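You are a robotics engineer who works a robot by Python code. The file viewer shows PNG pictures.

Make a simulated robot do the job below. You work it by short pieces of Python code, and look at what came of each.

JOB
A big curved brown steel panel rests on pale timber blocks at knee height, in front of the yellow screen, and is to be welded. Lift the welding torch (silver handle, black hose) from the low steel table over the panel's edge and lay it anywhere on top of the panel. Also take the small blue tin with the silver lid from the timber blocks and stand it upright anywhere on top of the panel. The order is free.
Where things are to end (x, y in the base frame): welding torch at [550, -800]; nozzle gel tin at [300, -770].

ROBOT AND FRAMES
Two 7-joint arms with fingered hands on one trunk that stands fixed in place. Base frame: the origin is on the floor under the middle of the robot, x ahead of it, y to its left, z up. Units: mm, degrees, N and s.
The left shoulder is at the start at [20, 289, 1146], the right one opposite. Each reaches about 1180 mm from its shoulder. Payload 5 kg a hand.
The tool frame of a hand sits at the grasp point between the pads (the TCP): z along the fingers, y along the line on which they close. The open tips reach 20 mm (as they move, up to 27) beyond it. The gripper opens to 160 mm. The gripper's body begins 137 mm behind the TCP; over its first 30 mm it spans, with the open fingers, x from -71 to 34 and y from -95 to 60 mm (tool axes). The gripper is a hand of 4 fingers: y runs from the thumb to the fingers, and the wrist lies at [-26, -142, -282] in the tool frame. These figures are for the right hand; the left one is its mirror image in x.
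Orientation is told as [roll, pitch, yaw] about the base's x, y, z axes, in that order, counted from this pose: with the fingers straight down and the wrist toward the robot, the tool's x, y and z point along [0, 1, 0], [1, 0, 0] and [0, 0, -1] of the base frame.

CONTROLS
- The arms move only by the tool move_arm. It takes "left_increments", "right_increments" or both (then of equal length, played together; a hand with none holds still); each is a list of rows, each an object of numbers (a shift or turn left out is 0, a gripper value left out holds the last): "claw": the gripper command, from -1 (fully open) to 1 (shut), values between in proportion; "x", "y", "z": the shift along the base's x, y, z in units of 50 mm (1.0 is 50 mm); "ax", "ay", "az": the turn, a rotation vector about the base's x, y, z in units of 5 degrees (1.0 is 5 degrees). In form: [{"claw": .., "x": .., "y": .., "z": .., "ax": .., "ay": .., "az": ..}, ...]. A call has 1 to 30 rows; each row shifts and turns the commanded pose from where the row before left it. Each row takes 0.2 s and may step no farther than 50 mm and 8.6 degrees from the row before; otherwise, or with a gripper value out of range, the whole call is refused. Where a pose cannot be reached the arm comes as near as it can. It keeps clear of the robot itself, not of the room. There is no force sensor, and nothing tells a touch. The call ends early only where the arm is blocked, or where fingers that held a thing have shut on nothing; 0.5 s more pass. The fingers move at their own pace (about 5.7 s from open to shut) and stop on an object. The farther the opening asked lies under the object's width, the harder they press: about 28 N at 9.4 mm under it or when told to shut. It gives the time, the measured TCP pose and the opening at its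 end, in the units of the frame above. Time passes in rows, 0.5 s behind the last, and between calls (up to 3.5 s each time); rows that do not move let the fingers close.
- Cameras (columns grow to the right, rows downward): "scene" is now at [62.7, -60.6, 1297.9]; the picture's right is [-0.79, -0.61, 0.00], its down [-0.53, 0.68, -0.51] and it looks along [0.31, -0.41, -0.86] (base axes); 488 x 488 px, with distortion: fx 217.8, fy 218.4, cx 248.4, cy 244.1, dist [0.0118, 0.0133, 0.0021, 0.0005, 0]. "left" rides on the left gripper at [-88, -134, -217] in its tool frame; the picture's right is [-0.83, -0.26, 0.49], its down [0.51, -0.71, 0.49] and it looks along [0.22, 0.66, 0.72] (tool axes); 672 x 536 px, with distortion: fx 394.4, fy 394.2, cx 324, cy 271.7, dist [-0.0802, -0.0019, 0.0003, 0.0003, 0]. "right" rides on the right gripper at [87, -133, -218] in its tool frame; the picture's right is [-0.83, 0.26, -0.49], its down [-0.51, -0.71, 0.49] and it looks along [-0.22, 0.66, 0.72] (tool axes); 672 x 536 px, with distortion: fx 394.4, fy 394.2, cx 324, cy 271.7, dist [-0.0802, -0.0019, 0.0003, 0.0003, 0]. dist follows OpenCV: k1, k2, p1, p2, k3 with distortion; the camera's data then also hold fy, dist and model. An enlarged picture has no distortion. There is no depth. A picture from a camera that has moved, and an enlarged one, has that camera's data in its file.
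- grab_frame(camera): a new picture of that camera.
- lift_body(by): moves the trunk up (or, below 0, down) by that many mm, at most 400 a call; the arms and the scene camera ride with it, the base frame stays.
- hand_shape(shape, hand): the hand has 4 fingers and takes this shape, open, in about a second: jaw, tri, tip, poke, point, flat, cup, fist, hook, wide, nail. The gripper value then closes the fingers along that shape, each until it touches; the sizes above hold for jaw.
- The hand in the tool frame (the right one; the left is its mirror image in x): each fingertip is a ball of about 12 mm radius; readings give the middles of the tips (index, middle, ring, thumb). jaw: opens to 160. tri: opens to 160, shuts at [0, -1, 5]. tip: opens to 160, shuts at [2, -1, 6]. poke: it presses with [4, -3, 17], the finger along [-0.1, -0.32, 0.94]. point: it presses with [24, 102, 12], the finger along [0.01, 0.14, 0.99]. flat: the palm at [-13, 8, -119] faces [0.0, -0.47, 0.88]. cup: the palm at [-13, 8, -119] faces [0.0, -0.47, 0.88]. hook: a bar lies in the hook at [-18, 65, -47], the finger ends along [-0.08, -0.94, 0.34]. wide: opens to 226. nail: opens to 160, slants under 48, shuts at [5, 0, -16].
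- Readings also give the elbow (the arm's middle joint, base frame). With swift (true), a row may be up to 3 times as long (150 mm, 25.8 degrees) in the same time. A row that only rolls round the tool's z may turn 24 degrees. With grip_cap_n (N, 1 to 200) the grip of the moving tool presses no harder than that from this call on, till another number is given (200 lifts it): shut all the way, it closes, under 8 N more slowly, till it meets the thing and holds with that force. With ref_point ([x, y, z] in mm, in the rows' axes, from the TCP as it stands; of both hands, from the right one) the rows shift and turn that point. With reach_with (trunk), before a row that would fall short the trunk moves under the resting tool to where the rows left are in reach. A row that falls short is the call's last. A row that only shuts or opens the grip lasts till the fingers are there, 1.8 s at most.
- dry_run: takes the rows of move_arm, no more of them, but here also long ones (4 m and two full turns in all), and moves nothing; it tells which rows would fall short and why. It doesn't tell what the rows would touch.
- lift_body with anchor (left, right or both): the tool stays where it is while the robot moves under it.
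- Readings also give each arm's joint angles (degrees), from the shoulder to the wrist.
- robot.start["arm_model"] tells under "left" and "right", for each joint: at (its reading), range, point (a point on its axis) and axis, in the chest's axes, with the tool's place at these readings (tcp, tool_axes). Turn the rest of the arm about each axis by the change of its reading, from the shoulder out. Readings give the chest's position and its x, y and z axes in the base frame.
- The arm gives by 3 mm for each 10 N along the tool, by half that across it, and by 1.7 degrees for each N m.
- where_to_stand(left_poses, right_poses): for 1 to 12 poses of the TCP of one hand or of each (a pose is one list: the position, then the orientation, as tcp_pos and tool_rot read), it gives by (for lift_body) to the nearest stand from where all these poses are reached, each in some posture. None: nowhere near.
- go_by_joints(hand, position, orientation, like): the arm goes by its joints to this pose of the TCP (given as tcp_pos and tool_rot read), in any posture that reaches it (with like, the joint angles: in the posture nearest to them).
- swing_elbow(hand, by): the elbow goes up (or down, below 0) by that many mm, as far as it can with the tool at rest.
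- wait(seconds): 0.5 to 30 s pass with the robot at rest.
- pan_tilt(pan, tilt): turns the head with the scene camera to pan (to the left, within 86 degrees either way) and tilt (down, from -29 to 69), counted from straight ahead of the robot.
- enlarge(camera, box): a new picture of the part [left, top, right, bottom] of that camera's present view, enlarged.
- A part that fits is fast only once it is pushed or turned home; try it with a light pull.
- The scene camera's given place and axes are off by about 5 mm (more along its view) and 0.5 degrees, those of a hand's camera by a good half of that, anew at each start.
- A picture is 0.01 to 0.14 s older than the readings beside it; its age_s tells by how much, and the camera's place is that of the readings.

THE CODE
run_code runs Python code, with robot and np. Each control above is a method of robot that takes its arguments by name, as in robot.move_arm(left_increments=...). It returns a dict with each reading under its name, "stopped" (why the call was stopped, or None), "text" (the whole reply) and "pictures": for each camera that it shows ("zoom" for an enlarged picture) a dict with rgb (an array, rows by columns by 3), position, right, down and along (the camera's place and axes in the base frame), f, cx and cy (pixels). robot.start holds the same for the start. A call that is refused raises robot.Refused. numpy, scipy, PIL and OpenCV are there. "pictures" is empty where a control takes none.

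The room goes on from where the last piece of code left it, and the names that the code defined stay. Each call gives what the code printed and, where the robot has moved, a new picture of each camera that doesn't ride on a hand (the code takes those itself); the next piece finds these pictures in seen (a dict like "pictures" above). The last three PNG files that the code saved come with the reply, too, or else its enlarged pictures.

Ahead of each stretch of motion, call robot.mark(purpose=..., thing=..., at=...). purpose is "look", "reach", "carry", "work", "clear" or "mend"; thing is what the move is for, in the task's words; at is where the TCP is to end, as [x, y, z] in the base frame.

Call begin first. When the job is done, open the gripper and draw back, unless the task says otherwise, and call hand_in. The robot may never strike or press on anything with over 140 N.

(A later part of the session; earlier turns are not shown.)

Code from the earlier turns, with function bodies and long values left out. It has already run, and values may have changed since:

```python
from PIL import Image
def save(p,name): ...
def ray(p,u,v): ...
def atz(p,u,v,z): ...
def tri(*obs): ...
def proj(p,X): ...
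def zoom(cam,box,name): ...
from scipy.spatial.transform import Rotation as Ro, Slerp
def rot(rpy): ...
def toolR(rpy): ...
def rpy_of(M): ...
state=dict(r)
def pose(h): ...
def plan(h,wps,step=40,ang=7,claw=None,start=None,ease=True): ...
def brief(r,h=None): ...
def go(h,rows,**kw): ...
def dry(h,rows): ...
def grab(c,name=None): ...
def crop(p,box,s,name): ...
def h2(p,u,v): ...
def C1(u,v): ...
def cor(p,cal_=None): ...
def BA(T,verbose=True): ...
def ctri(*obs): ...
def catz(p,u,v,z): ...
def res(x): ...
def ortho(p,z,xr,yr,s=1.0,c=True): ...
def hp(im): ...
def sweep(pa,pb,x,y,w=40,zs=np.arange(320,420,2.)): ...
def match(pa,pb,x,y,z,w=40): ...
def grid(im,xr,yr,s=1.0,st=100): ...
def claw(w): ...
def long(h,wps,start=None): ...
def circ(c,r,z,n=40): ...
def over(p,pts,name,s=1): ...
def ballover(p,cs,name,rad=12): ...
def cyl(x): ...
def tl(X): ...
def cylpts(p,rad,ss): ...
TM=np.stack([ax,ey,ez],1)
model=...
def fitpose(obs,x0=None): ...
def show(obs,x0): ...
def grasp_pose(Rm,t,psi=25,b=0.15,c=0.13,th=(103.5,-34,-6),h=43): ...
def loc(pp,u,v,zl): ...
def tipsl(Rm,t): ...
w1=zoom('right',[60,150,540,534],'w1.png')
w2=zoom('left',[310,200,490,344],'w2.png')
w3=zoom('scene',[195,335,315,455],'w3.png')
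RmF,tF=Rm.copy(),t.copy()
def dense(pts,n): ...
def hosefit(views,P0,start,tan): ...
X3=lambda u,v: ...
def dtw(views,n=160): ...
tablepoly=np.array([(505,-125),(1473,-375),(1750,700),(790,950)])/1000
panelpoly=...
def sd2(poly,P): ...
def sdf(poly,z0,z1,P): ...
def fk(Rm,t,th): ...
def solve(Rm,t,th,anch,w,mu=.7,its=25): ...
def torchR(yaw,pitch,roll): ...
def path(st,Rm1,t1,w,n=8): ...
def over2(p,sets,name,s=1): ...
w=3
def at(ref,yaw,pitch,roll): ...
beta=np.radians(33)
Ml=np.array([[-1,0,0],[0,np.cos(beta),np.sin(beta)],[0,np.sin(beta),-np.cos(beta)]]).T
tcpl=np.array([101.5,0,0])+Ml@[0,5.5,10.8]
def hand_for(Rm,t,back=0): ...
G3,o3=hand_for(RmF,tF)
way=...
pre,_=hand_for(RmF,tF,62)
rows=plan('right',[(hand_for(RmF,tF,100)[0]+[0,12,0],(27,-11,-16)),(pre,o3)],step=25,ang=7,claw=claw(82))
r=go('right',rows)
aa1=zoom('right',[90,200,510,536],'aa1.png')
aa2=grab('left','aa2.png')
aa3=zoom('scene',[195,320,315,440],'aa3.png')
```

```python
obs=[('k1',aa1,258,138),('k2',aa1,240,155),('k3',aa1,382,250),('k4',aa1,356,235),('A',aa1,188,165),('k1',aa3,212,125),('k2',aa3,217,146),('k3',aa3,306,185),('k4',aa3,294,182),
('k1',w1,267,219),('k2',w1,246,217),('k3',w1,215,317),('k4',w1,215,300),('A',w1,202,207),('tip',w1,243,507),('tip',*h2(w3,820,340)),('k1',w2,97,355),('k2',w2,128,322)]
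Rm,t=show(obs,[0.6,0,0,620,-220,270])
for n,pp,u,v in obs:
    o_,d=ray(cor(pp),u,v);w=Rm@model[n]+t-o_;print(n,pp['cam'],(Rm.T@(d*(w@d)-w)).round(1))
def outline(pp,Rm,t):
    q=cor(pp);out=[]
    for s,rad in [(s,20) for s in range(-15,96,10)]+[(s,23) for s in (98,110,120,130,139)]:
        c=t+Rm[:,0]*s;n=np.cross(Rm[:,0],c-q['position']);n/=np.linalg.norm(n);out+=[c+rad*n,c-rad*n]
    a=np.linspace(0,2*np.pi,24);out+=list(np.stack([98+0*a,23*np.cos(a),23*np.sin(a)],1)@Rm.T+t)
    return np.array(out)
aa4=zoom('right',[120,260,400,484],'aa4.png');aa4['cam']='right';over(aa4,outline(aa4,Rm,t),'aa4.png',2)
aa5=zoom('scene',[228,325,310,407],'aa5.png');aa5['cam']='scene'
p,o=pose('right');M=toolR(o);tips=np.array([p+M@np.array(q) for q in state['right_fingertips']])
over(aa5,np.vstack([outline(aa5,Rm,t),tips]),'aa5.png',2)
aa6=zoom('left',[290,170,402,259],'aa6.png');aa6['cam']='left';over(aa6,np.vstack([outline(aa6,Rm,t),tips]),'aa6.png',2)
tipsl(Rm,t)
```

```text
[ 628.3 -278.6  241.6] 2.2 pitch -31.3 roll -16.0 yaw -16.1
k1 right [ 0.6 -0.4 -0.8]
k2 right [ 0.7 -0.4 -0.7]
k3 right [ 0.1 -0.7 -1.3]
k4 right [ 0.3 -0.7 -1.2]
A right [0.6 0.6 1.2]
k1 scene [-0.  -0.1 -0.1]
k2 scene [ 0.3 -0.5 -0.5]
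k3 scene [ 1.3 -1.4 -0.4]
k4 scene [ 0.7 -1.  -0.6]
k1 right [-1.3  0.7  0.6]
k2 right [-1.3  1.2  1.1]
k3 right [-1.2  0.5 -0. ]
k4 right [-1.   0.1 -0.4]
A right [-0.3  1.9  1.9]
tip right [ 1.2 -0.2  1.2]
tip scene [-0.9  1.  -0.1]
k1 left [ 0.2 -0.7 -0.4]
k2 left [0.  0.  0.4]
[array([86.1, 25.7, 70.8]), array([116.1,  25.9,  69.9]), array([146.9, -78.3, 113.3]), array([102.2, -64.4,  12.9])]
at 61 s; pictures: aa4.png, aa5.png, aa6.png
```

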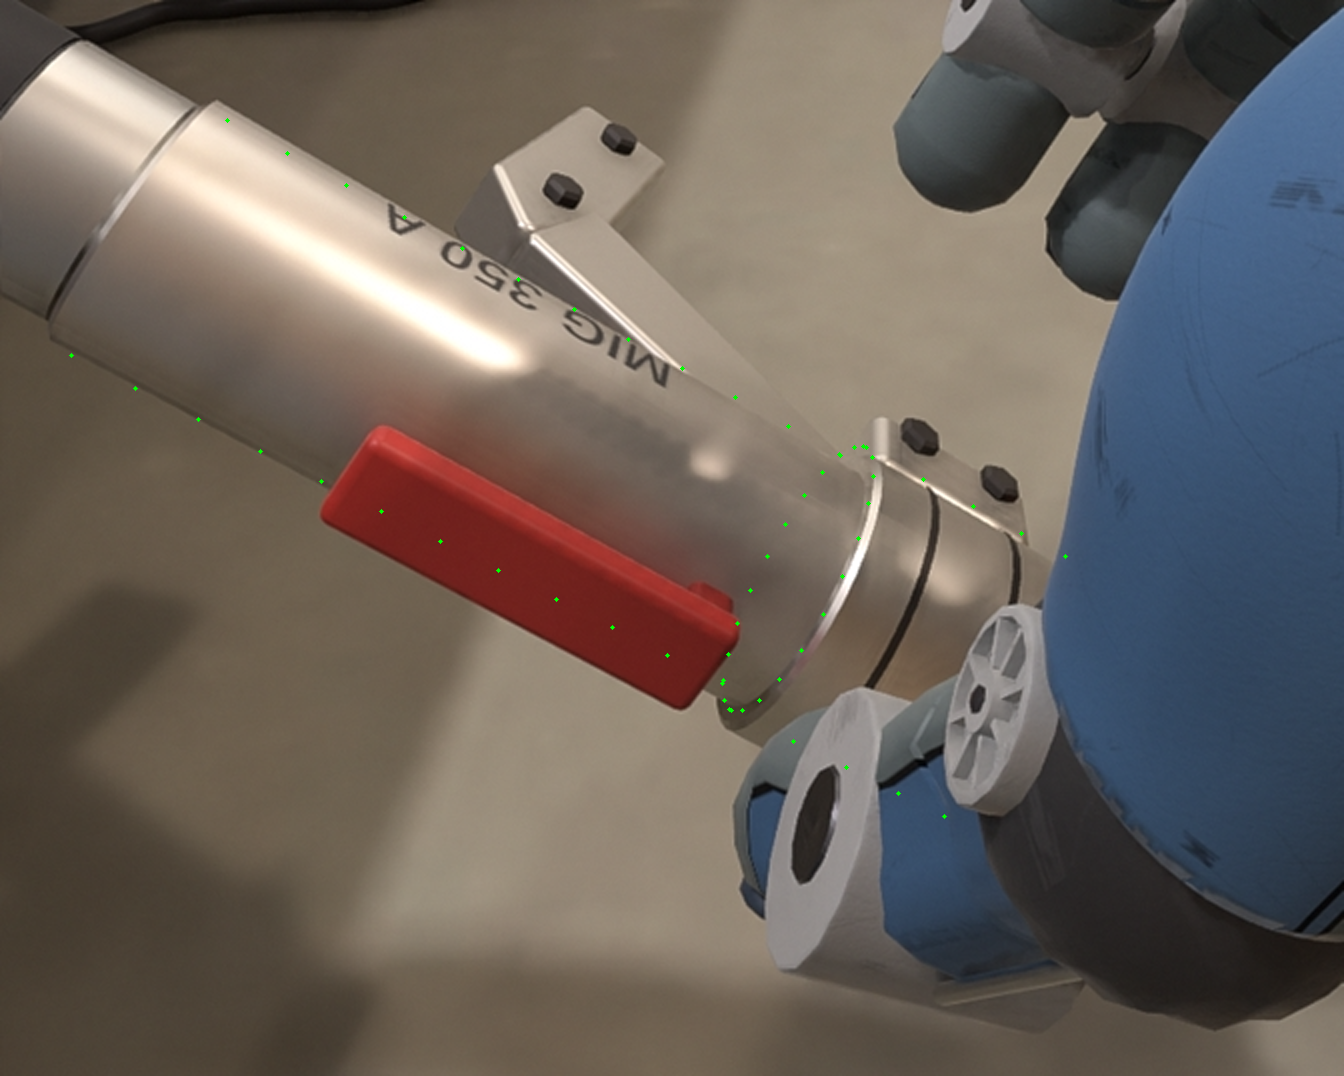

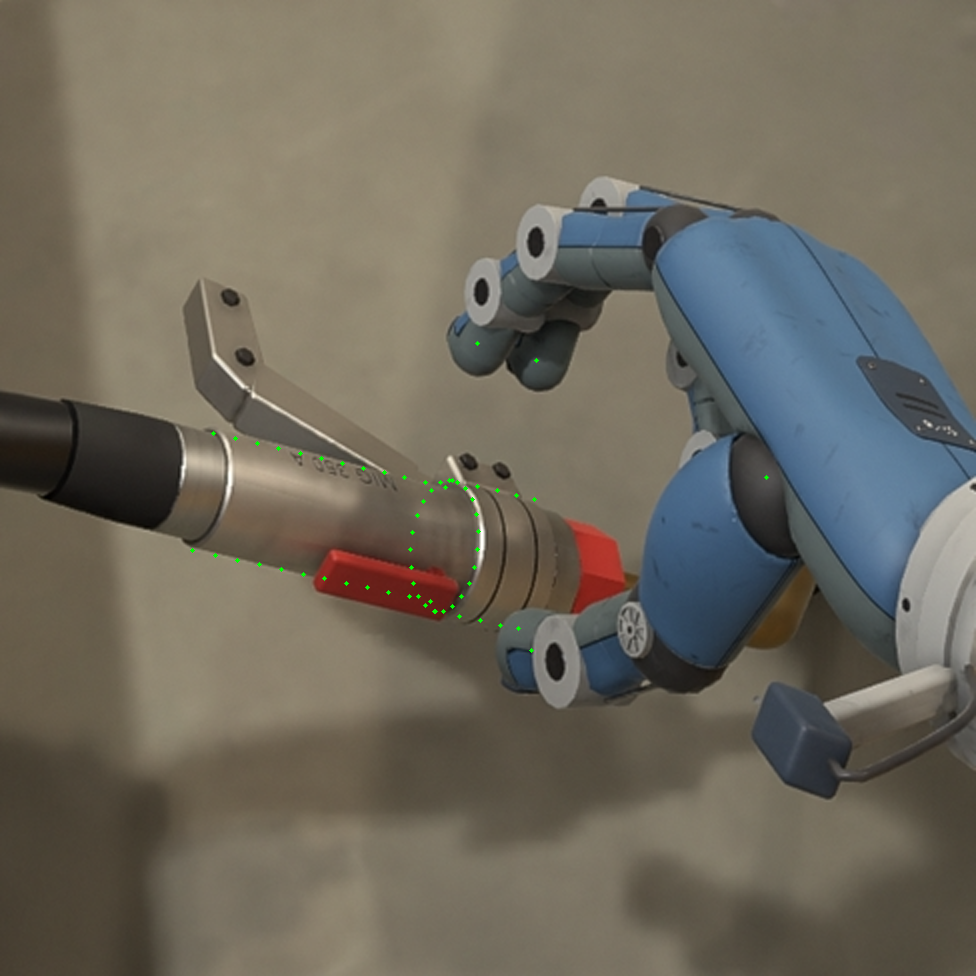

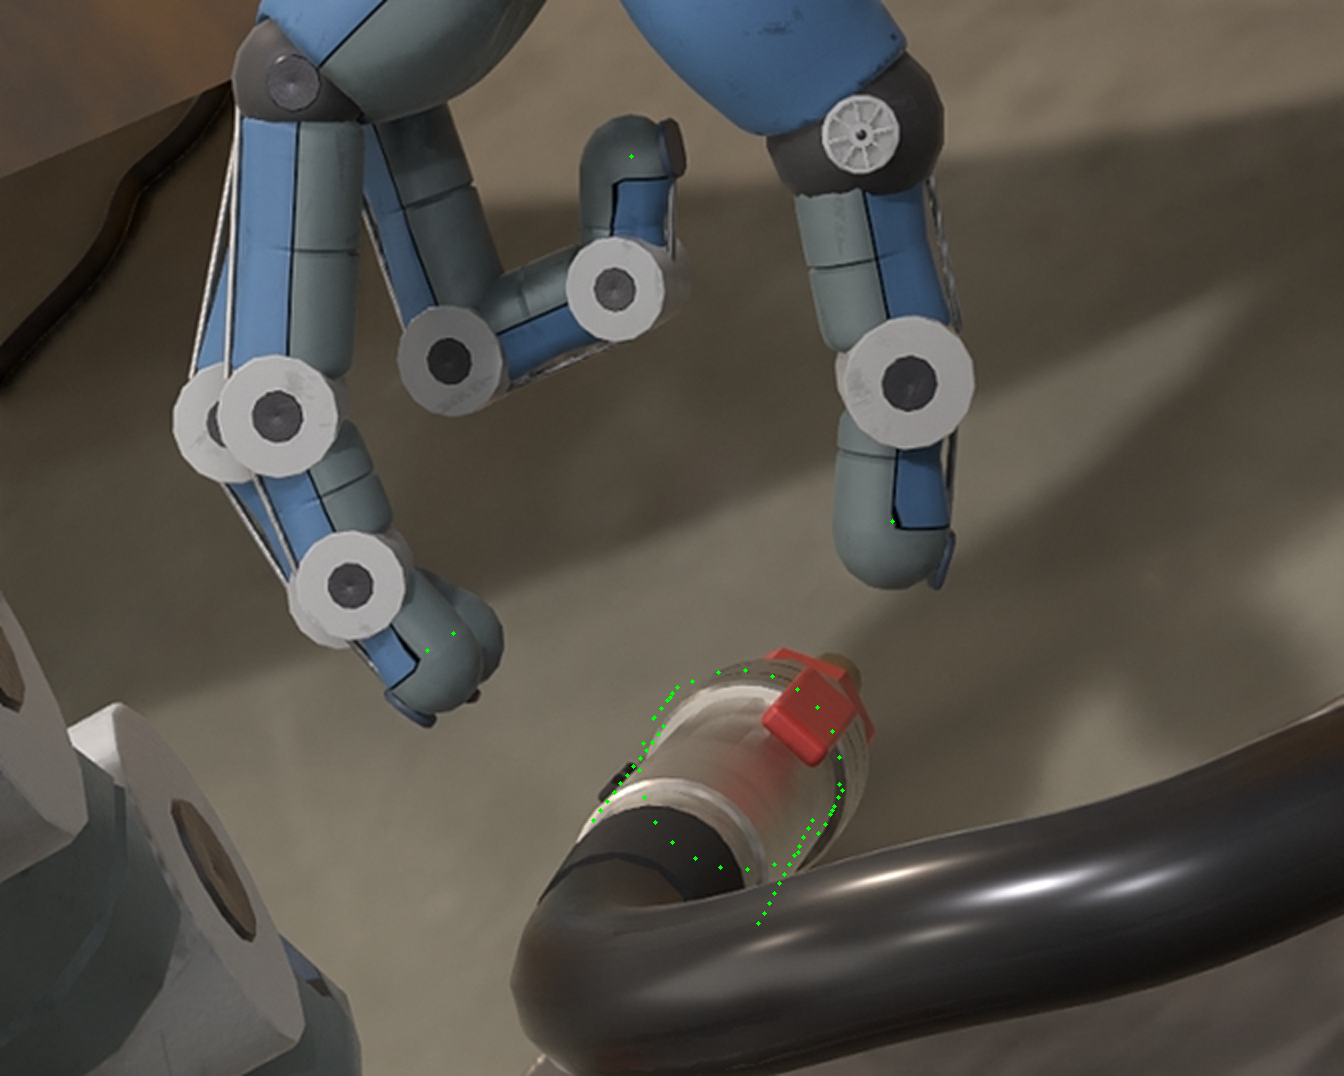

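```python
RmF,tF=Rm.copy(),t+Rm@[0.5,-0.5,-1]
G3,o3=hand_for(RmF,tF)
rows=plan('right',[(hand_for(RmF,tF,-1.0)[0],o3)],step=14)
r=go('right',rows);print(r['right_fingertips']);tipsl(RmF,tF)
if r['stopped'] is None and np.linalg.norm(np.array(r['right_tcp_pos'])-G3)<2.5:
    r=go('right',[{'claw':1.0}]*3);print(r['right_fingertips']);tipsl(RmF,tF)
ab1=zoom('right',[90,200,510,536],'ab1.png');ab1['cam']='right'
ab2=zoom('scene',[228,325,310,407],'ab2.png');ab2['cam']='scene'
ab3=zoom('left',[290,180,402,269],'ab3.png');ab3['cam']='left'
```

```text
right [613.6, -357.8, 180.2] [32.1, -12.0, -23.8] w 81.2 q [54.9, 25.7, 24.1, 61.8, -36.0, 56.8, 30.0] elbow [338.8, -471.1, 786.4]
clock 62.4 stopped None chest [7.2, -0.2, 1045.9]
[[15.8, 53.5, 5.6], [-14.2, 53.1, 6.5], [-44.8, -10.7, -86.6], [0.0, -53.6, 5.1]]
[array([84.3, 59.3, 17.8]), array([114.3,  59.4,  16.7]), array([144.7, -45. ,  59.9]), array([ 99.7, -30.7, -40.3])]
right [615.7, -358.3, 180.5] [32.0, -12.5, -24.2] w 32.8 q [54.7, 25.5, 24.3, 61.5, -35.5, 57.1, 29.6] elbow [335.0, -468.8, 782.1]
clock 66.0 stopped None chest [7.3, -0.2, 1045.9]
[[15.0, 15.8, 6.8], [-16.3, 30.8, 4.7], [-45.8, -9.9, -101.6], [-0.1, -32.8, 4.3]]
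[array([84.8, 30.4, -2.8]), array([116.2,  41.5,   7.3]), array([145.1, -51.5,  73.1]), array([ 99.6, -11.5, -27.7])]
at 66 s; pictures: scene, ab1.png, ab2.png, ab3.png
```

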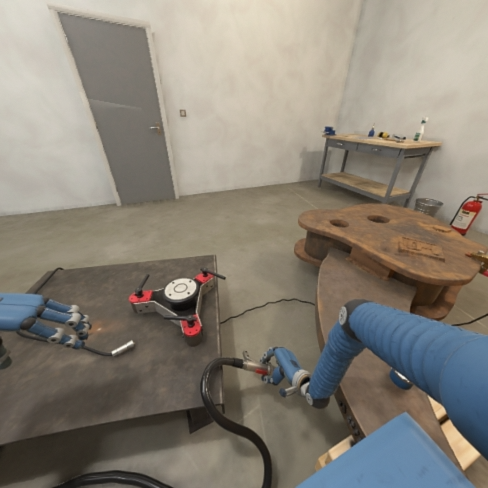

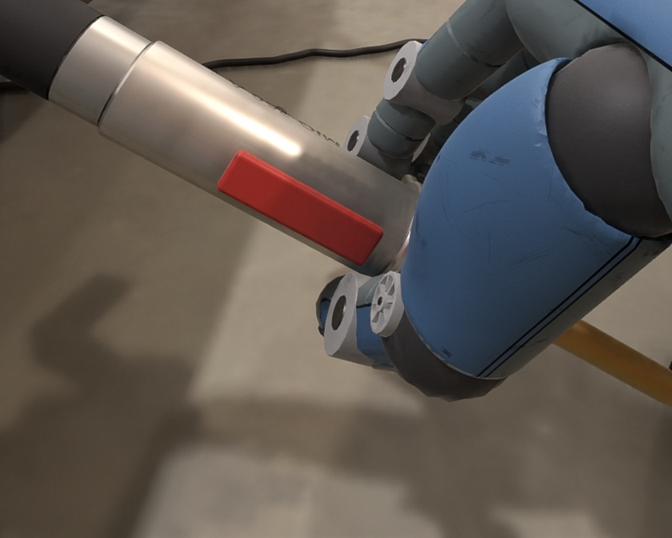

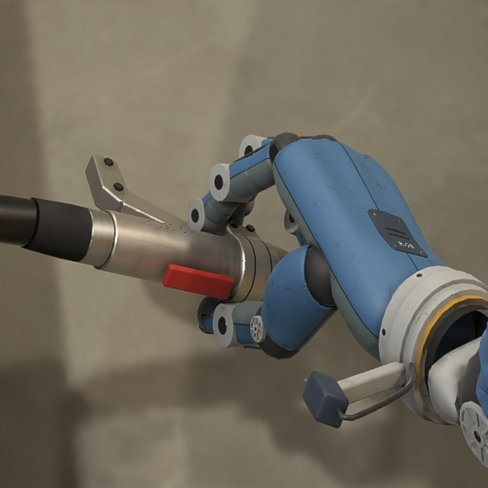

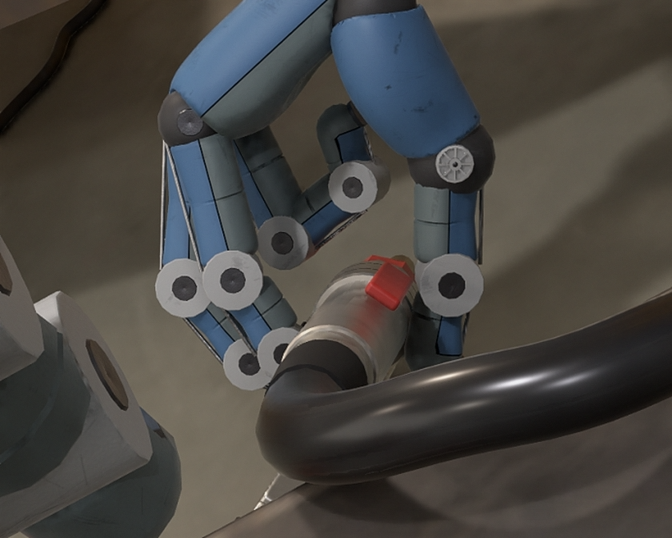

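```python
ab4=zoom('right',[420,330,672,532],'ab4.png');ab4['cam']='right'
p,o=pose('right');M=toolR(o);grip3=(p.copy(),o.copy())
inR,inT=M.T@RmF,M.T@(tF-p)
def hand_of(Rm,t):
    Mh=Rm@inR.T;return t-Mh@inT,rpy_of(Mh)
body=np.array([(s,0,0) for s in range(-83,273,20)]+[np.array([272,0,0])+(model['tip']-[272,0,0])*a for a in (.25,.5,.75,1)]+[model['k1']+[0,10,-15],model['k2']+[0,0,-15]],float)
W=[((610,-325,260),-17,-26,-16),((595,-325,350),-21,-14,-16),((580,-350,440),-26,-3,-15),((570,-430,480),-32,0,-14),((560,-600,480),-36,0,-12),((548,-800,470),-37,0,-8)]
st=stN3;prev=(RmF,tF)
for a in W:
    Rm1,t1=at(*a);sl=Slerp([0,1],Ro.from_matrix([prev[0],Rm1]));cl=[]
    for u in np.linspace(0,1,8):
        P=(body@sl(u).as_matrix().T+prev[1]+(t1-prev[1])*u)/1000;cl.append((sdf(panelpoly,.262,.36,P)[0].min(),sdf(tablepoly,.245,.3,P)[0].min()))
    st,F,Mo,E=path(st,Rm1,t1,3,8);prev=(Rm1,t1)
    hp_,ho_=hand_of(Rm1,t1)
    print(a,'clear',(np.min(cl,0)*1000).round(),'hose-table',(sdf(tablepoly,.245,.3,st[3])[0].min()*1000).round(),F.round(1),Mo.round(2),'hand',hp_.round(),ho_.round())
dry('right',long('right',[hand_of(*at(*a)) for a in W]))
```

```text
((610, -325, 260), -17, -26, -16) clear [145.  41.] hose-table 14.0 [-3.   1.5 -1. ] [ 0.68  0.31 -0.06] hand [ 608. -353.  238.] [ 27. -16. -25.]
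((595, -325, 350), -21, -14, -16) clear [21. 44.] hose-table 14.0 [-2.6 -0.2 -3.3] [0.91 0.02 0.32] hand [ 590. -357.  334.] [ 15. -17. -26.]
((580, -350, 440), -26, -3, -15) clear [-38.  92.] hose-table 23.0 [-4.   1.7 -5.6] [ 1.25 -0.09 -0.31] hand [ 571. -384.  430.] [  3. -19. -27.]
((570, -430, 480), -32, 0, -14) clear [ 26. 158.] hose-table 65.0 [-5.1 -1.3 -6.2] [ 0.77 -0.09 -0.25] hand [ 557. -463.  472.] [ -0. -20. -32.]
((560, -600, 480), -36, 0, -12) clear [ 78. 227.] hose-table 143.0 [-8.7 -4.1 -7.7] [ 0.59  0.08 -0.35] hand [ 545. -632.  473.] [ -0. -22. -36.]
((548, -800, 470), -37, 0, -8) clear [ 70. 356.] hose-table 95.0 [-15.5  -9.4  -9.9] [ 0.32  0.03 -0.18] hand [ 533. -832.  463.] [ -0. -26. -37.]
6 every row is in reach
right fingertips at the last pose, as now bent (base frame): [[553.0, -830.0, 464.0], [544.0, -863.0, 471.0], [463.0, -837.0, 550.0], [508.0, -815.0, 445.0]]
at 66 s; pictures: scene, ab4.png
```

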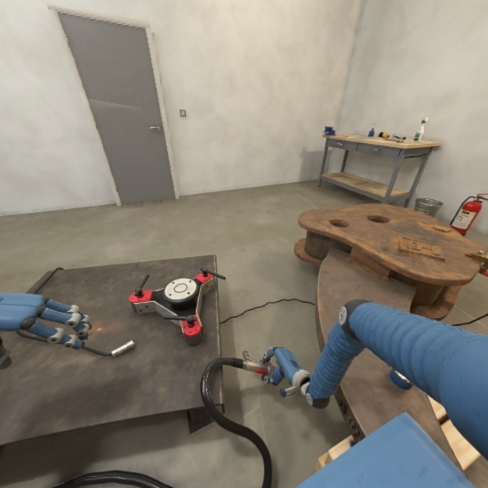

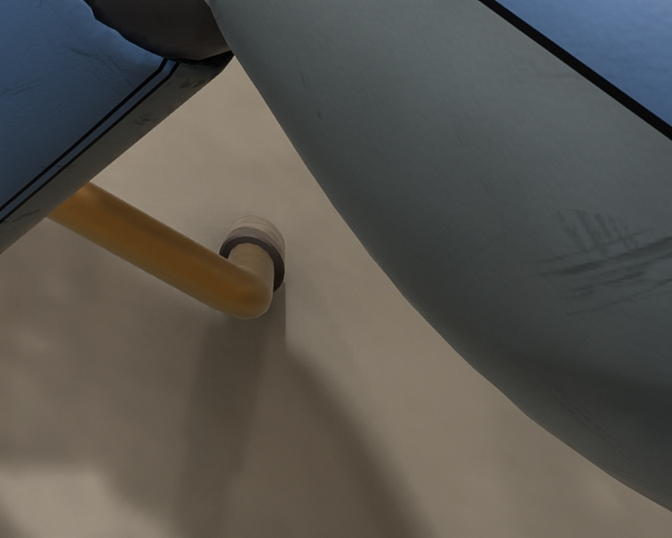

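```python
def check(W,st,prev):
    for a in W:
        Rm1,t1=at(*a);sl=Slerp([0,1],Ro.from_matrix([prev[0],Rm1]));cl=[]
        for u in np.linspace(0,1,10):
            P=(body@sl(u).as_matrix().T+prev[1]+(t1-prev[1])*u)/1000;cl.append((sdf(panelpoly,.262,.36,P)[0].min(),sdf(tablepoly,.245,.3,P)[0].min()))
        st,F,Mo,E=path(st,Rm1,t1,3,8);prev=(Rm1,t1)
        hp_,ho_=hand_of(Rm1,t1)
        print(a,'clear',(np.min(cl,0)*1000).round(),'hose-table',(sdf(tablepoly,.245,.3,st[3])[0].min()*1000).round(),F.round(1),Mo.round(2),'hand',hp_.round(),ho_.round(),'tip',(Rm1@model['tip']+t1).round())
    return st
W=[((610,-320,270),-16,-27,-16),((610,-275,375),-14,-19,-15),((605,-255,470),-14,-9,-8),((590,-290,500),-19,-3,-3),((570,-420,490),-30,0,-2),((560,-600,480),-36,0,-2),((548,-800,470),-37,0,-2)]
st=check(W,stN3,(RmF,tF))
dry('right',long('right',[hand_of(*at(*a)) for a in W]))
```

```text
((610, -320, 270), -16, -27, -16) clear [145.  41.] hose-table 16.0 [-1.6  2.6 -3.3] [ 1.01 -0.38 -0.24] hand [ 609. -348.  247.] [ 28. -16. -25.] tip [ 636. -606.   90.]
((610, -275, 375), -14, -19, -15) clear [82. 50.] hose-table 47.0 [-0.7  2.3 -5. ] [ 1.24 -0.72 -0.09] hand [ 609. -306.  356.] [ 20. -18. -21.] tip [ 641. -582.  236.]
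((605, -255, 470), -14, -9, -8) clear [72. 86.] hose-table 68.0 [-1.6  1.3 -5.4] [ 1.09 -0.57 -0.1 ] hand [ 604. -289.  458.] [ 10. -25. -19.] tip [ 634. -584.  396.]
((590, -290, 500), -19, -3, -3) clear [ 78. 153.] hose-table 60.0 [-2.9  0.1 -5.6] [ 0.9  -0.32 -0.09] hand [ 586. -325.  492.] [  3. -31. -21.] tip [ 590. -627.  469.]
((570, -420, 490), -30, 0, -2) clear [109. 205.] hose-table 43.0 [-5.2 -2.2 -5.7] [ 0.55  0.07 -0.08] hand [ 560. -454.  484.] [  0. -32. -30.] tip [ 505. -752.  477.]
((560, -600, 480), -36, 0, -2) clear [100. 228.] hose-table 138.0 [-8.6 -5.6 -6.6] [ 0.23  0.28 -0.09] hand [ 546. -633.  474.] [  0. -32. -36.] tip [ 461. -924.  467.]
((548, -800, 470), -37, 0, -2) clear [ 85. 356.] hose-table 101.0 [-15.4 -10.5  -8.6] [0.05 0.25 0.  ] hand [ 534. -833.  464.] [  0. -32. -37.] tip [  443. -1122.   457.]
7 every row is in reach
right fingertips at the last pose, as now bent (base frame): [[554.0, -831.0, 467.0], [544.0, -863.0, 475.0], [456.0, -833.0, 545.0], [511.0, -817.0, 443.0]]
at 66 s; pictures: scene
```

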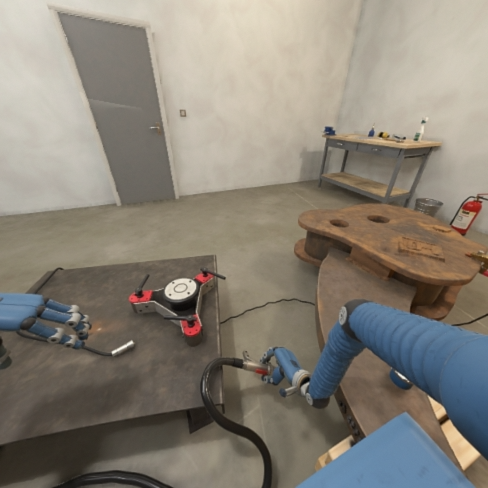

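```python
robot.mark(purpose='mend',thing='welding torch',at=[609,-306,356])
rows=plan('right',[hand_of(*at(*a)) for a in W[:2]],step=17,ang=3)
r=go('right',rows);print(r['right_fingertips'])
ac1=zoom('right',[90,200,510,536],'ac1.png');ac1['cam']='right'
ac2=zoom('right',[420,330,672,532],'ac2.png');ac2['cam']='right'
ac3=zoom('left',[240,80,580,352],'ac3.png');ac3['cam']='left'
```

```text
right [608.8, -307.5, 355.9] [19.4, -17.3, -20.8] w 32.1 q [79.9, 28.7, 20.7, 101.9, -15.6, 71.7, -2.4] elbow [404.8, -492.5, 945.1]
clock 69.0 stopped None chest [8.9, -0.3, 1047.4]
[[15.0, 15.8, 6.8], [-15.9, 28.5, 4.5], [-45.9, -6.7, -103.4], [-0.1, -32.8, 4.3]]
at 69 s; pictures: scene, ac1.png, ac2.png, ac3.png
```

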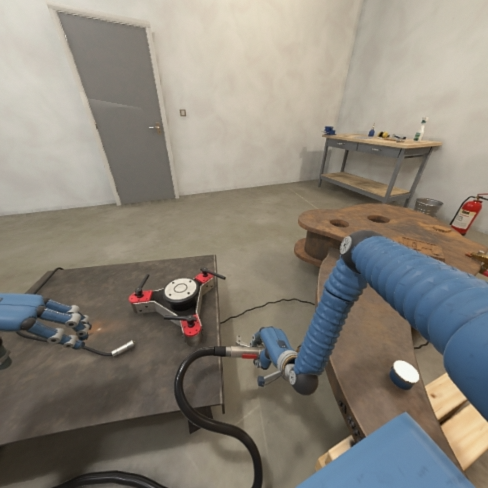

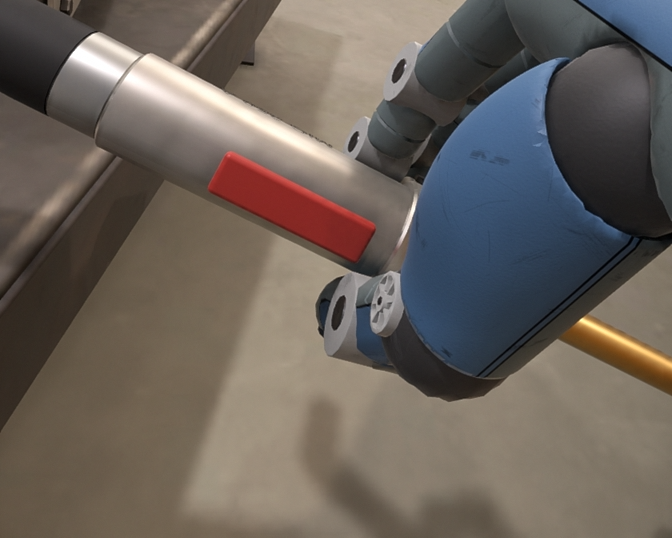

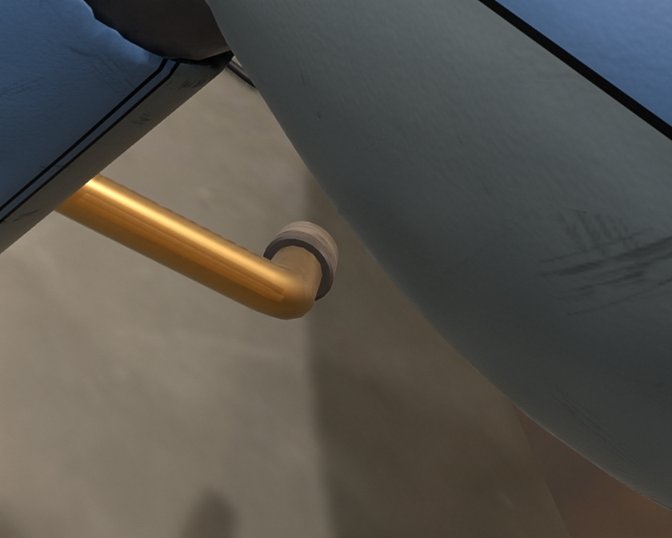

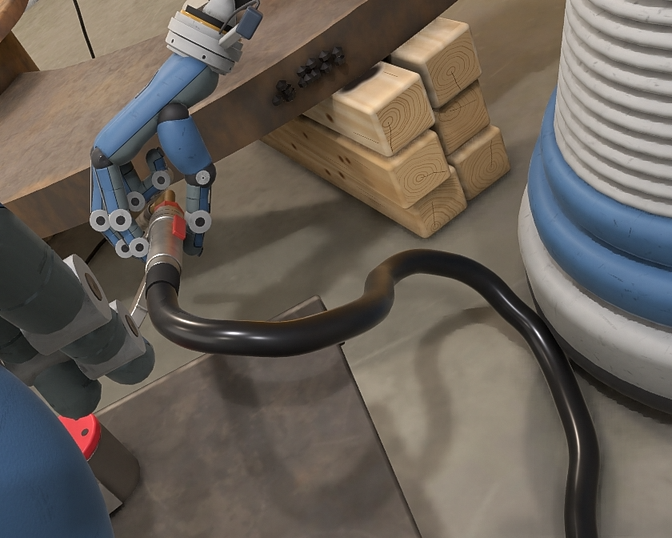

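```python
robot.mark(purpose='carry',thing='welding torch',at=[534,-833,392])
rows=plan('right',[hand_of(*at(*a)) for a in W[2:5]],step=18,ang=3)
r=go('right',rows);print(r['right_fingertips'])
ad1=zoom('right',[90,200,510,536],'ad1.png');ad1['cam']='right'
ad2=zoom('right',[420,330,672,532],'ad2.png');ad2['cam']='right'
ad3=zoom('left',[220,20,600,324],'ad3.png');ad3['cam']='left'
```

```text
right [560.1, -452.4, 484.3] [0.5, -31.2, -30.0] w 30.4 q [89.7, 34.3, 17.0, 120.2, 1.8, 98.6, -16.5] elbow [394.3, -532.6, 1013.6]
clock 73.2 stopped None chest [8.6, -0.8, 1047.3]
[[15.0, 15.8, 6.8], [-15.8, 28.3, 5.5], [-45.9, -6.7, -103.4], [-0.7, -34.8, 4.1]]
at 73 s; pictures: scene, ad1.png, ad2.png, ad3.png
```

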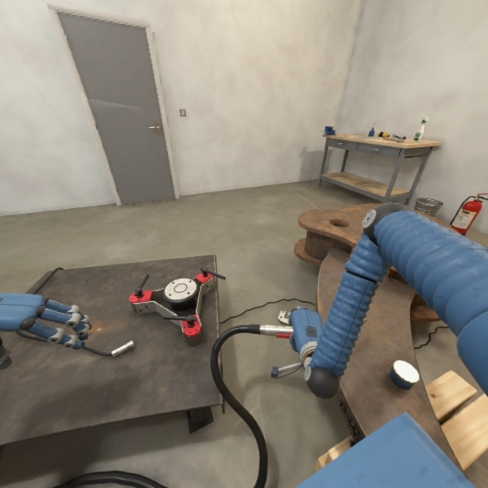

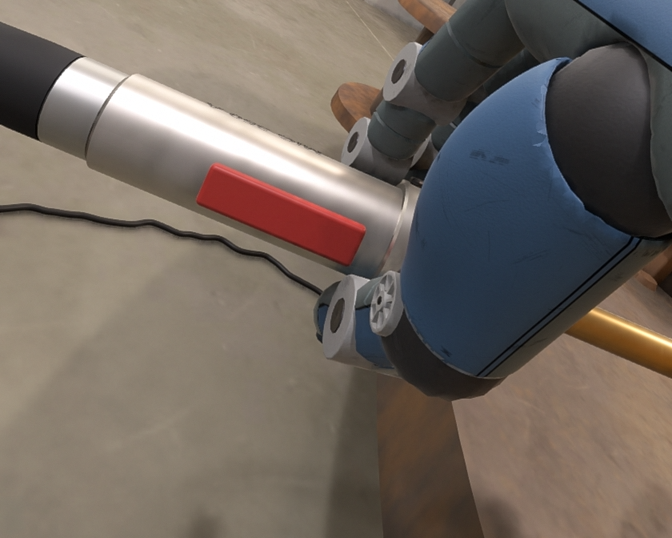

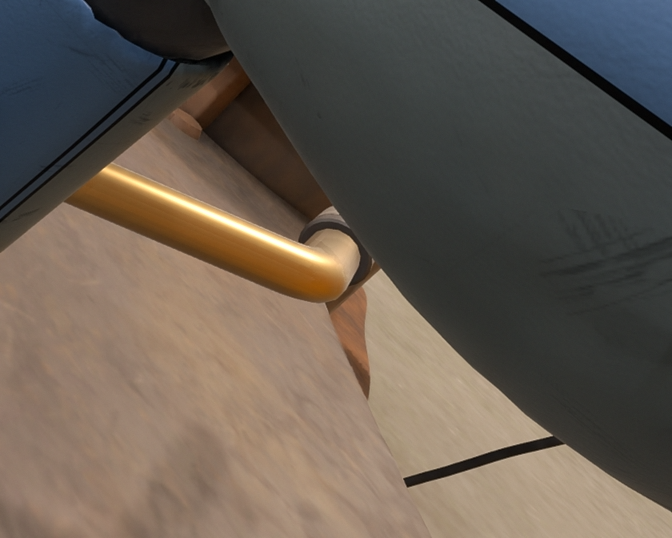

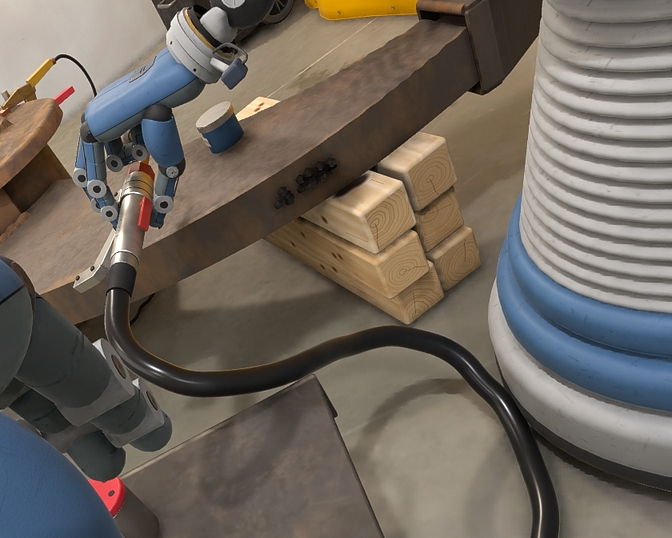

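```python
def tlF(X): return (RmF.T@(np.array(X)-(tF-RmF@[0.5,-0.5,-1]))).round(1)
for n,tt in {'t_rl':[h2(aa4,322,515),h2(aa5,315,585)],'t_fl':[h2(aa4,682,708),h2(aa5,443,618)],'t_ru':[h2(aa4,378,435),h2(aa5,329,557)],'t_fu':[h2(aa4,735,640),h2(aa5,457,590)],'bend':[(aa1,578,427),(w1,174,470),h2(w3,780,447)]}.items():
    X,e=ctri(*tt);model[n]=tlF(X);print(n,model[n],e)
ad4=zoom('left',[245,105,365,201],'ad4.png');ad4['cam']='left'
ad5=zoom('scene',[245,285,327,367],'ad5.png');ad5['cam']='scene'
```

```text
t_rl [ 26.6 -32.4  -4.9] [0.9, 0.9]
t_fl [ 83.8 -36.3  -4.1] [0.7, 0.7]
t_ru [ 27.4 -30.3   7.5] [0.3, 0.3]
t_fu [ 85.2 -33.7   7.3] [0.2, 0.2]
bend [279.5   6.   -8.9] [2.0, 1.9, 1.0]
at 73 s; pictures: ad4.png, ad5.png
```

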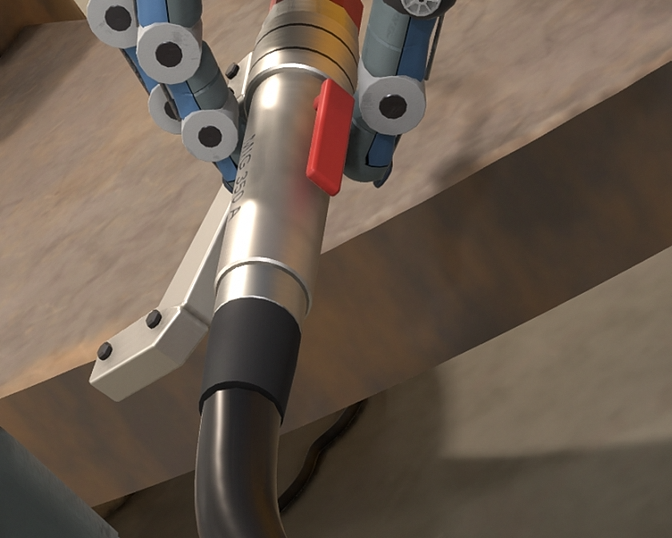

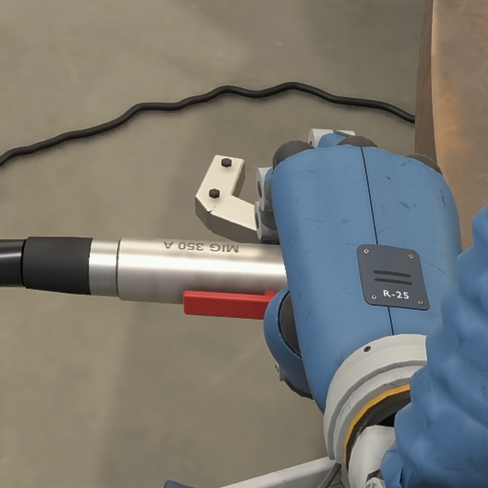

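```python
def guess():
    p,o=pose('right');M=toolR(o);return list(Ro.from_matrix(M@inR@TM.T).as_rotvec())+list(p+M@inT)
obs=[('k1',ad4,104,350),('k2',ad4,153,318),('k1',ad5,226,162),('k2',ad5,214,193),('A',ad5,167,245),('t_rl',ad1,197,202),('t_fl',ad1,349,265),('t_ru',ad1,212,170),('t_fu',ad1,365,232),('bend',ad2,322,278)]
Rm,t=show(obs,guess());tipsl(Rm,t)
print('ref',(Rm@[65,5,0]+t).round(),'tail',(t-83*Rm[:,0]).round(),'tip',(Rm@model['tip']+t).round())
p,o=pose('right');M=toolR(o);inR,inT=M.T@Rm,M.T@(t-p)
st5=check(W[:5],stN3,(RmF,tF))
st5,F,Mo,E=path(st5,Rm,t,3,3);print(F,Mo)
over(ad3,st5[3]*1000,'x1.png')
print()
for pit in (6,12):
    W2=[((560,-600,480),-35,pit,-4),((548,-800,470),-36,pit,-4)];check(W2,st5,(Rm,t))
```

```text
[ 604.8 -363.2  476.4] 2.0 pitch 10.8 roll -13.4 yaw -33.6
[array([83.4, 28.6,  1.4]), array([114.4,  39.9,   5.8]), array([164.2, -57.6,  50.6]), array([ 97.1,  -7.4, -35.2])]
ref [ 573. -419.  487.] tail [ 650. -295.  461.] tip [ 483. -745.  514.]
((610, -320, 270), -16, -27, -16) clear [145.  41.] hose-table 16.0 [-1.6  2.6 -3.3] [ 1.01 -0.38 -0.24] hand [ 610. -346.  246.] [ 43. -24. -33.] tip [ 636. -606.   90.]
((610, -275, 375), -14, -19, -15) clear [82. 50.] hose-table 47.0 [-0.7  2.3 -5. ] [ 1.24 -0.72 -0.09] hand [ 610. -305.  355.] [ 35. -27. -27.] tip [ 641. -582.  236.]
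((605, -255, 470), -14, -9, -8) clear [72. 86.] hose-table 68.0 [-1.6  1.3 -5.4] [ 1.09 -0.57 -0.1 ] hand [ 605. -288.  456.] [ 25. -36. -24.] tip [ 634. -584.  396.]
((590, -290, 500), -19, -3, -3) clear [ 78. 153.] hose-table 60.0 [-2.9  0.1 -5.6] [ 0.9  -0.32 -0.09] hand [ 588. -324.  490.] [ 18. -42. -25.] tip [ 590. -627.  469.]
((570, -420, 490), -30, 0, -2) clear [109. 205.] hose-table 43.0 [-5.2 -2.2 -5.7] [ 0.55  0.07 -0.08] hand [ 561. -454.  482.] [ 14. -43. -34.] tip [ 505. -752.  477.]
[-6.89003484  0.22154545 -4.40983531] [ 0.96619076  0.74207731 -0.50988005]

((560, -600, 480), -35, 6, -4) clear [ 93. 206.] hose-table 133.0 [-9.6 -5.1 -5.8] [ 0.16  0.61 -0.34] hand [ 547. -633.  475.] [  6. -41. -33.] tip [ 466. -925.  497.]
((548, -800, 470), -36, 6, -4) clear [ 78. 348.] hose-table 112.0 [-16.4  -9.8  -6.9] [-0.08  0.72 -0.33] hand [ 535. -833.  465.] [  6. -41. -34.] tip [  448. -1123.   487.]
((560, -600, 480), -35, 12, -4) clear [ 91. 206.] hose-table 132.0 [-10.3  -5.2  -4.5] [-0.04  0.99 -0.48] hand [ 547. -633.  479.] [ -2. -41. -28.] tip [ 468. -922.  530.]
((548, -800, 470), -36, 12, -4) clear [ 77. 343.] hose-table 120.0 [-17.   -9.8  -4.8] [-0.37  1.22 -0.48] hand [ 535. -833.  469.] [ -2. -41. -29.] tip [  450. -1121.   520.]
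at 73 s; pictures: x1.png
```

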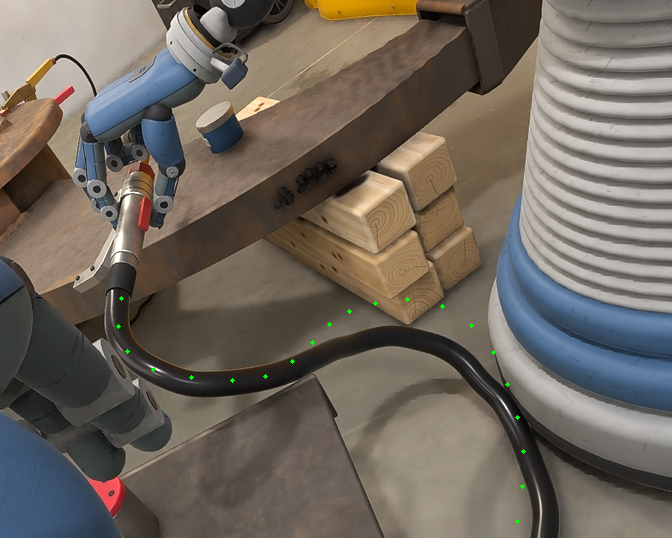

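```python
W2=[((560,-600,482),-32,9,-12),((548,-805,462),-31,7,-11)]
for a in W2:
    q,w_=hand_of(*at(*a));Mh=toolR(w_);print(q.round(),w_.round(),'wrist',(q+Mh@[-26,-142,-282]).round(),'cam',(q+Mh@[87,-133,-218]).round(),'thumb base',(q+Mh@[0,-75,-100]).round())
rows=plan('right',[hand_of(*at(*a)) for a in W2],step=18,ang=3)
r=go('right',rows);print(r['right_fingertips'])
ae1=zoom('right',[90,200,510,536],'ae1.png');ae1['cam']='right'
ae2=zoom('right',[420,330,672,532],'ae2.png');ae2['cam']='right'
ae3=grab('left','ae3.png');ae3['cam']='left'
```

```text
[ 548. -634.  478.] [  3. -33. -29.] wrist [ 292. -534.  636.] cam [ 383. -453.  592.] thumb base [ 443. -580.  521.]
[ 537. -839.  457.] [  5. -34. -29.] wrist [ 274. -748.  608.] cam [ 365. -664.  569.] thumb base [ 430. -788.  498.]
right [536.2, -838.1, 454.7] [4.5, -33.7, -29.0] w 30.2 q [91.6, 55.8, -8.0, 86.0, -33.4, 70.7, 12.7] elbow [268.9, -659.7, 1022.9]
clock 78.4 stopped None chest [8.9, -3.6, 1045.7]
[[15.5, 15.4, 6.1], [-15.6, 26.9, 4.9], [-45.9, -6.7, -103.4], [-1.3, -35.2, 4.4]]
at 78 s; pictures: scene, ae1.png, ae2.png, ae3.png
```

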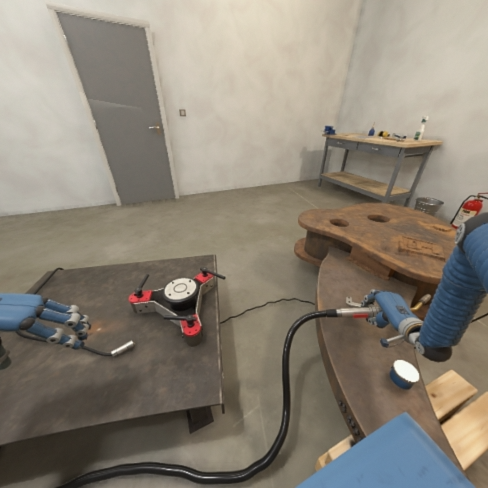

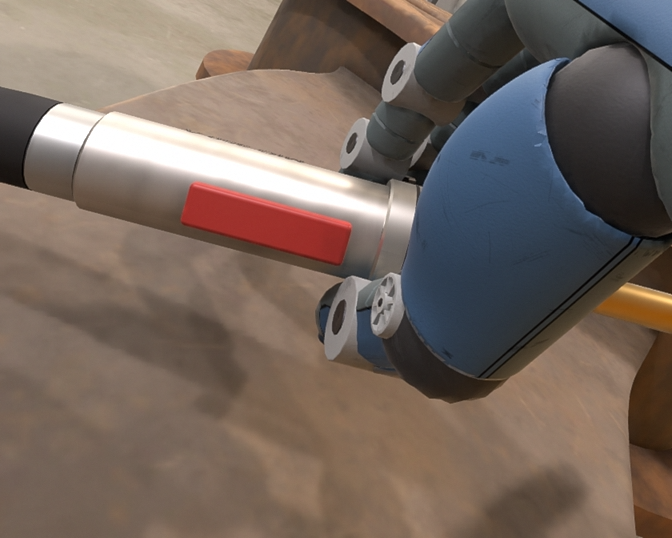

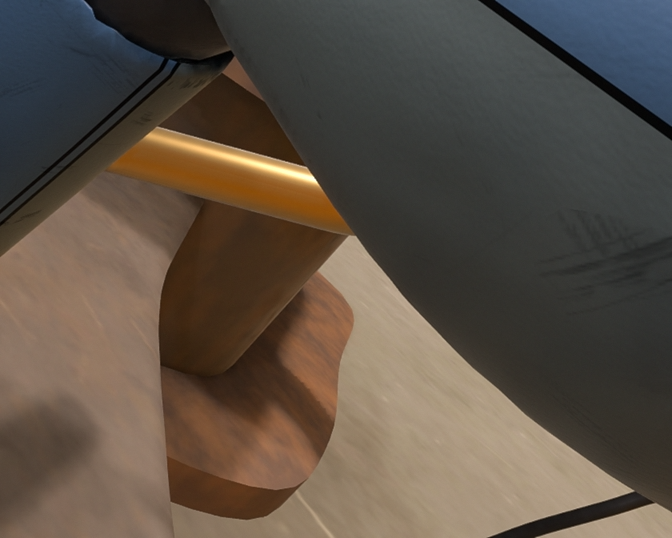

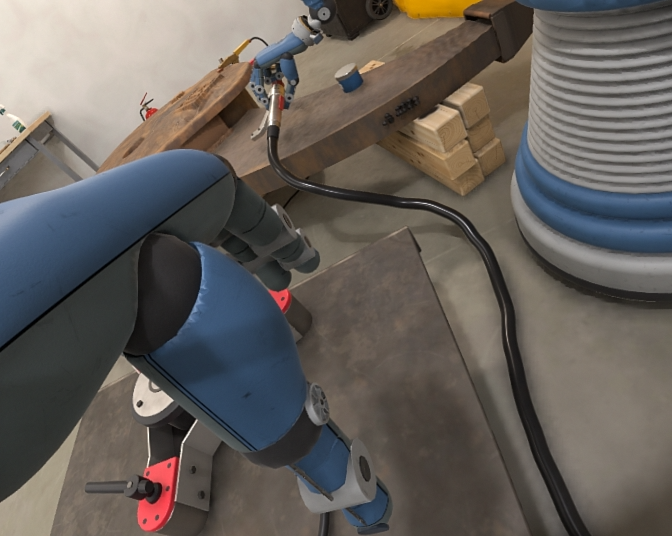

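```python
ae4=zoom('left',[220,60,332,149],'ae4.png');ae4['cam']='left'
ae5=zoom('scene',[315,255,445,385],'ae5.png');ae5['cam']='scene'
Image.fromarray(ae5['rgb']).resize((976,976),Image.LANCZOS).save('ae5.png')
ae6=grab('scene');ae6['cam']='scene'
```

```text
at 78 s; pictures: ae4.png, ae5.png
```

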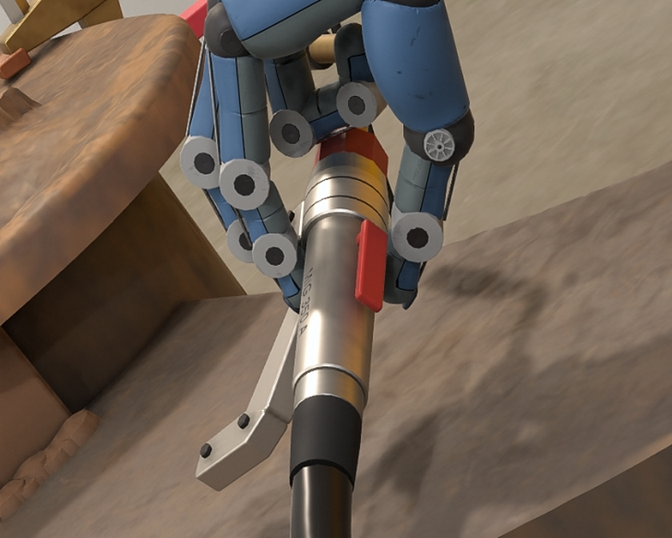

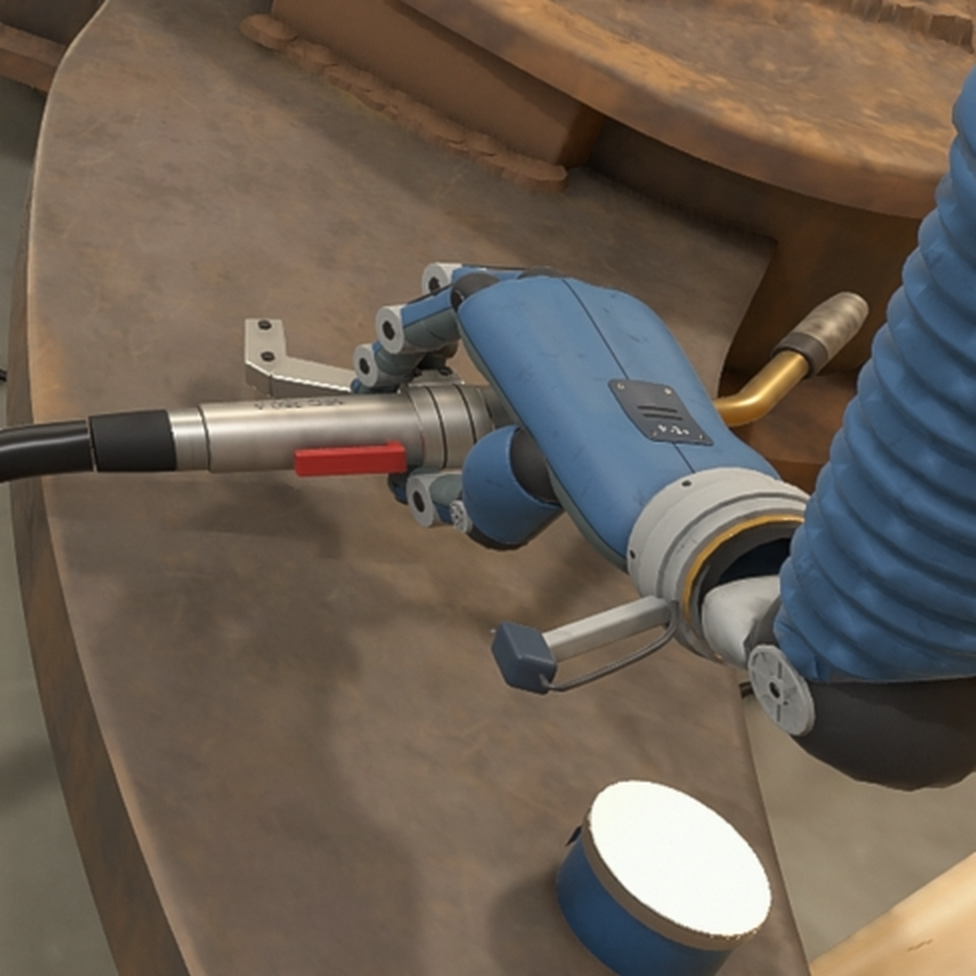

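```python
obs=[('k1',ae4,205,450),('k2',ae4,243,421),('k1',*h2(ae5,264,325)),('k2',*h2(ae5,267,357)),('tip',*h2(ae5,860,298)),('bend',*h2(ae5,748,408)),('t_rl',ae1,182,222),('t_fl',ae1,341,264),('t_ru',ae1,191,188),('t_fu',ae1,351,228),('A',ae4,303,331)]
Rm,t=show(obs,guess());tipsl(Rm,t)
print('ref',(Rm@[65,5,0]+t).round(),'tail',(t-83*Rm[:,0]).round(),'tip',(Rm@model['tip']+t).round(),'brk',(Rm@[40,145,-28]+t).round())
p,o=pose('right');M=toolR(o);inR,inT=M.T@Rm,M.T@(t-p)
vE=[(ae6,[(327,314),(308,317),(294,328),(287,347),(286,375),(287,405),(284,430),(273,454),(255,469),(230,476),(200,476),(170,470),(140,467)]),(ae3,[(273,137),(273,158),(282,173),(302,186),(345,195),(390,201),(430,206),(458,218),(480,245),(497,280),(508,320),(514,370),(524,415)])]
print(dtw(vE)[::2].round())
```

```text
[ 576.8 -749.   435.8] 1.7 pitch 15.7 roll -14.1 yaw -31.6
[array([83.9, 25.8,  7.6]), array([114.8,  37.9,   7.6]), array([174.5, -58. ,  39.5]), array([ 94.5,  -6.3, -33.6])]
ref [ 548. -805.  452.] tail [ 619. -681.  413.] tip [  470. -1131.   503.] brk [ 661. -866.  385.]
[[ 612. -677.  422.]
 [ 655. -601.  386.]
 [ 645. -515.  342.]
 [ 591. -455.  285.]
 [ 521. -418.  224.]
 [ 450. -383.  164.]
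 [ 384. -322.  121.]
 [ 357. -237.   82.]
 [ 373. -149.   40.]
 [ 407.  -58.   29.]
 [ 453.   27.   18.]
 [ 505.   95.  -20.]
 [ 551.  172.  -15.]]
at 78 s; pictures: none, as the robot has not moved
```

```python
p,o=pose('right');M=toolR(o);th=p+M@np.array(state['right_fingertips'][3]);print('thumb',th)
oP=(6,-34.5,-29)
PP=np.array([539,-841,0.]);PP[2]=374.5-(toolR(oP)@np.array(state['right_fingertips'][3]))[2];print(PP,'wrist',PP+toolR(oP)@[-26,-142,-282])
rows=plan('right',[(PP,oP)],step=7)
r=go('right',rows);print(r['right_fingertips'])
p,o=pose('right');M=toolR(o);print('thumb',p+M@np.array(state['right_fingertips'][3]))
af1=zoom('right',[90,200,510,536],'af1.png');af1['cam']='right'
af2=zoom('left',[225,70,337,159],'af2.png');af2['cam']='left'
af3=zoom('scene',[315,255,445,385],'af3.png');af3['cam']='scene'
Image.fromarray(af3['rgb']).resize((976,976),Image.LANCZOS).save('af3.png')
```

```text
thumb [ 512.30414343 -825.94138003  431.43530574]
[ 539.         -841.          398.15577835] wrist [ 272.23171725 -756.39496157  546.616786  ]
right [538.7, -840.8, 403.0] [6.3, -36.5, -29.3] w 31.0 q [75.7, 53.4, 1.7, 75.3, -31.4, 73.9, 17.2] elbow [272.1, -649.8, 950.2]
clock 80.7 stopped None chest [8.0, -3.2, 1045.0]
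[[14.7, 14.5, 6.2], [-16.3, 26.2, 3.7], [-45.9, -6.7, -103.4], [0.6, -37.4, 3.8]]
thumb [ 514.90292252 -826.28367718  377.77034532]
at 81 s; pictures: scene, af1.png, af2.png, af3.png
```

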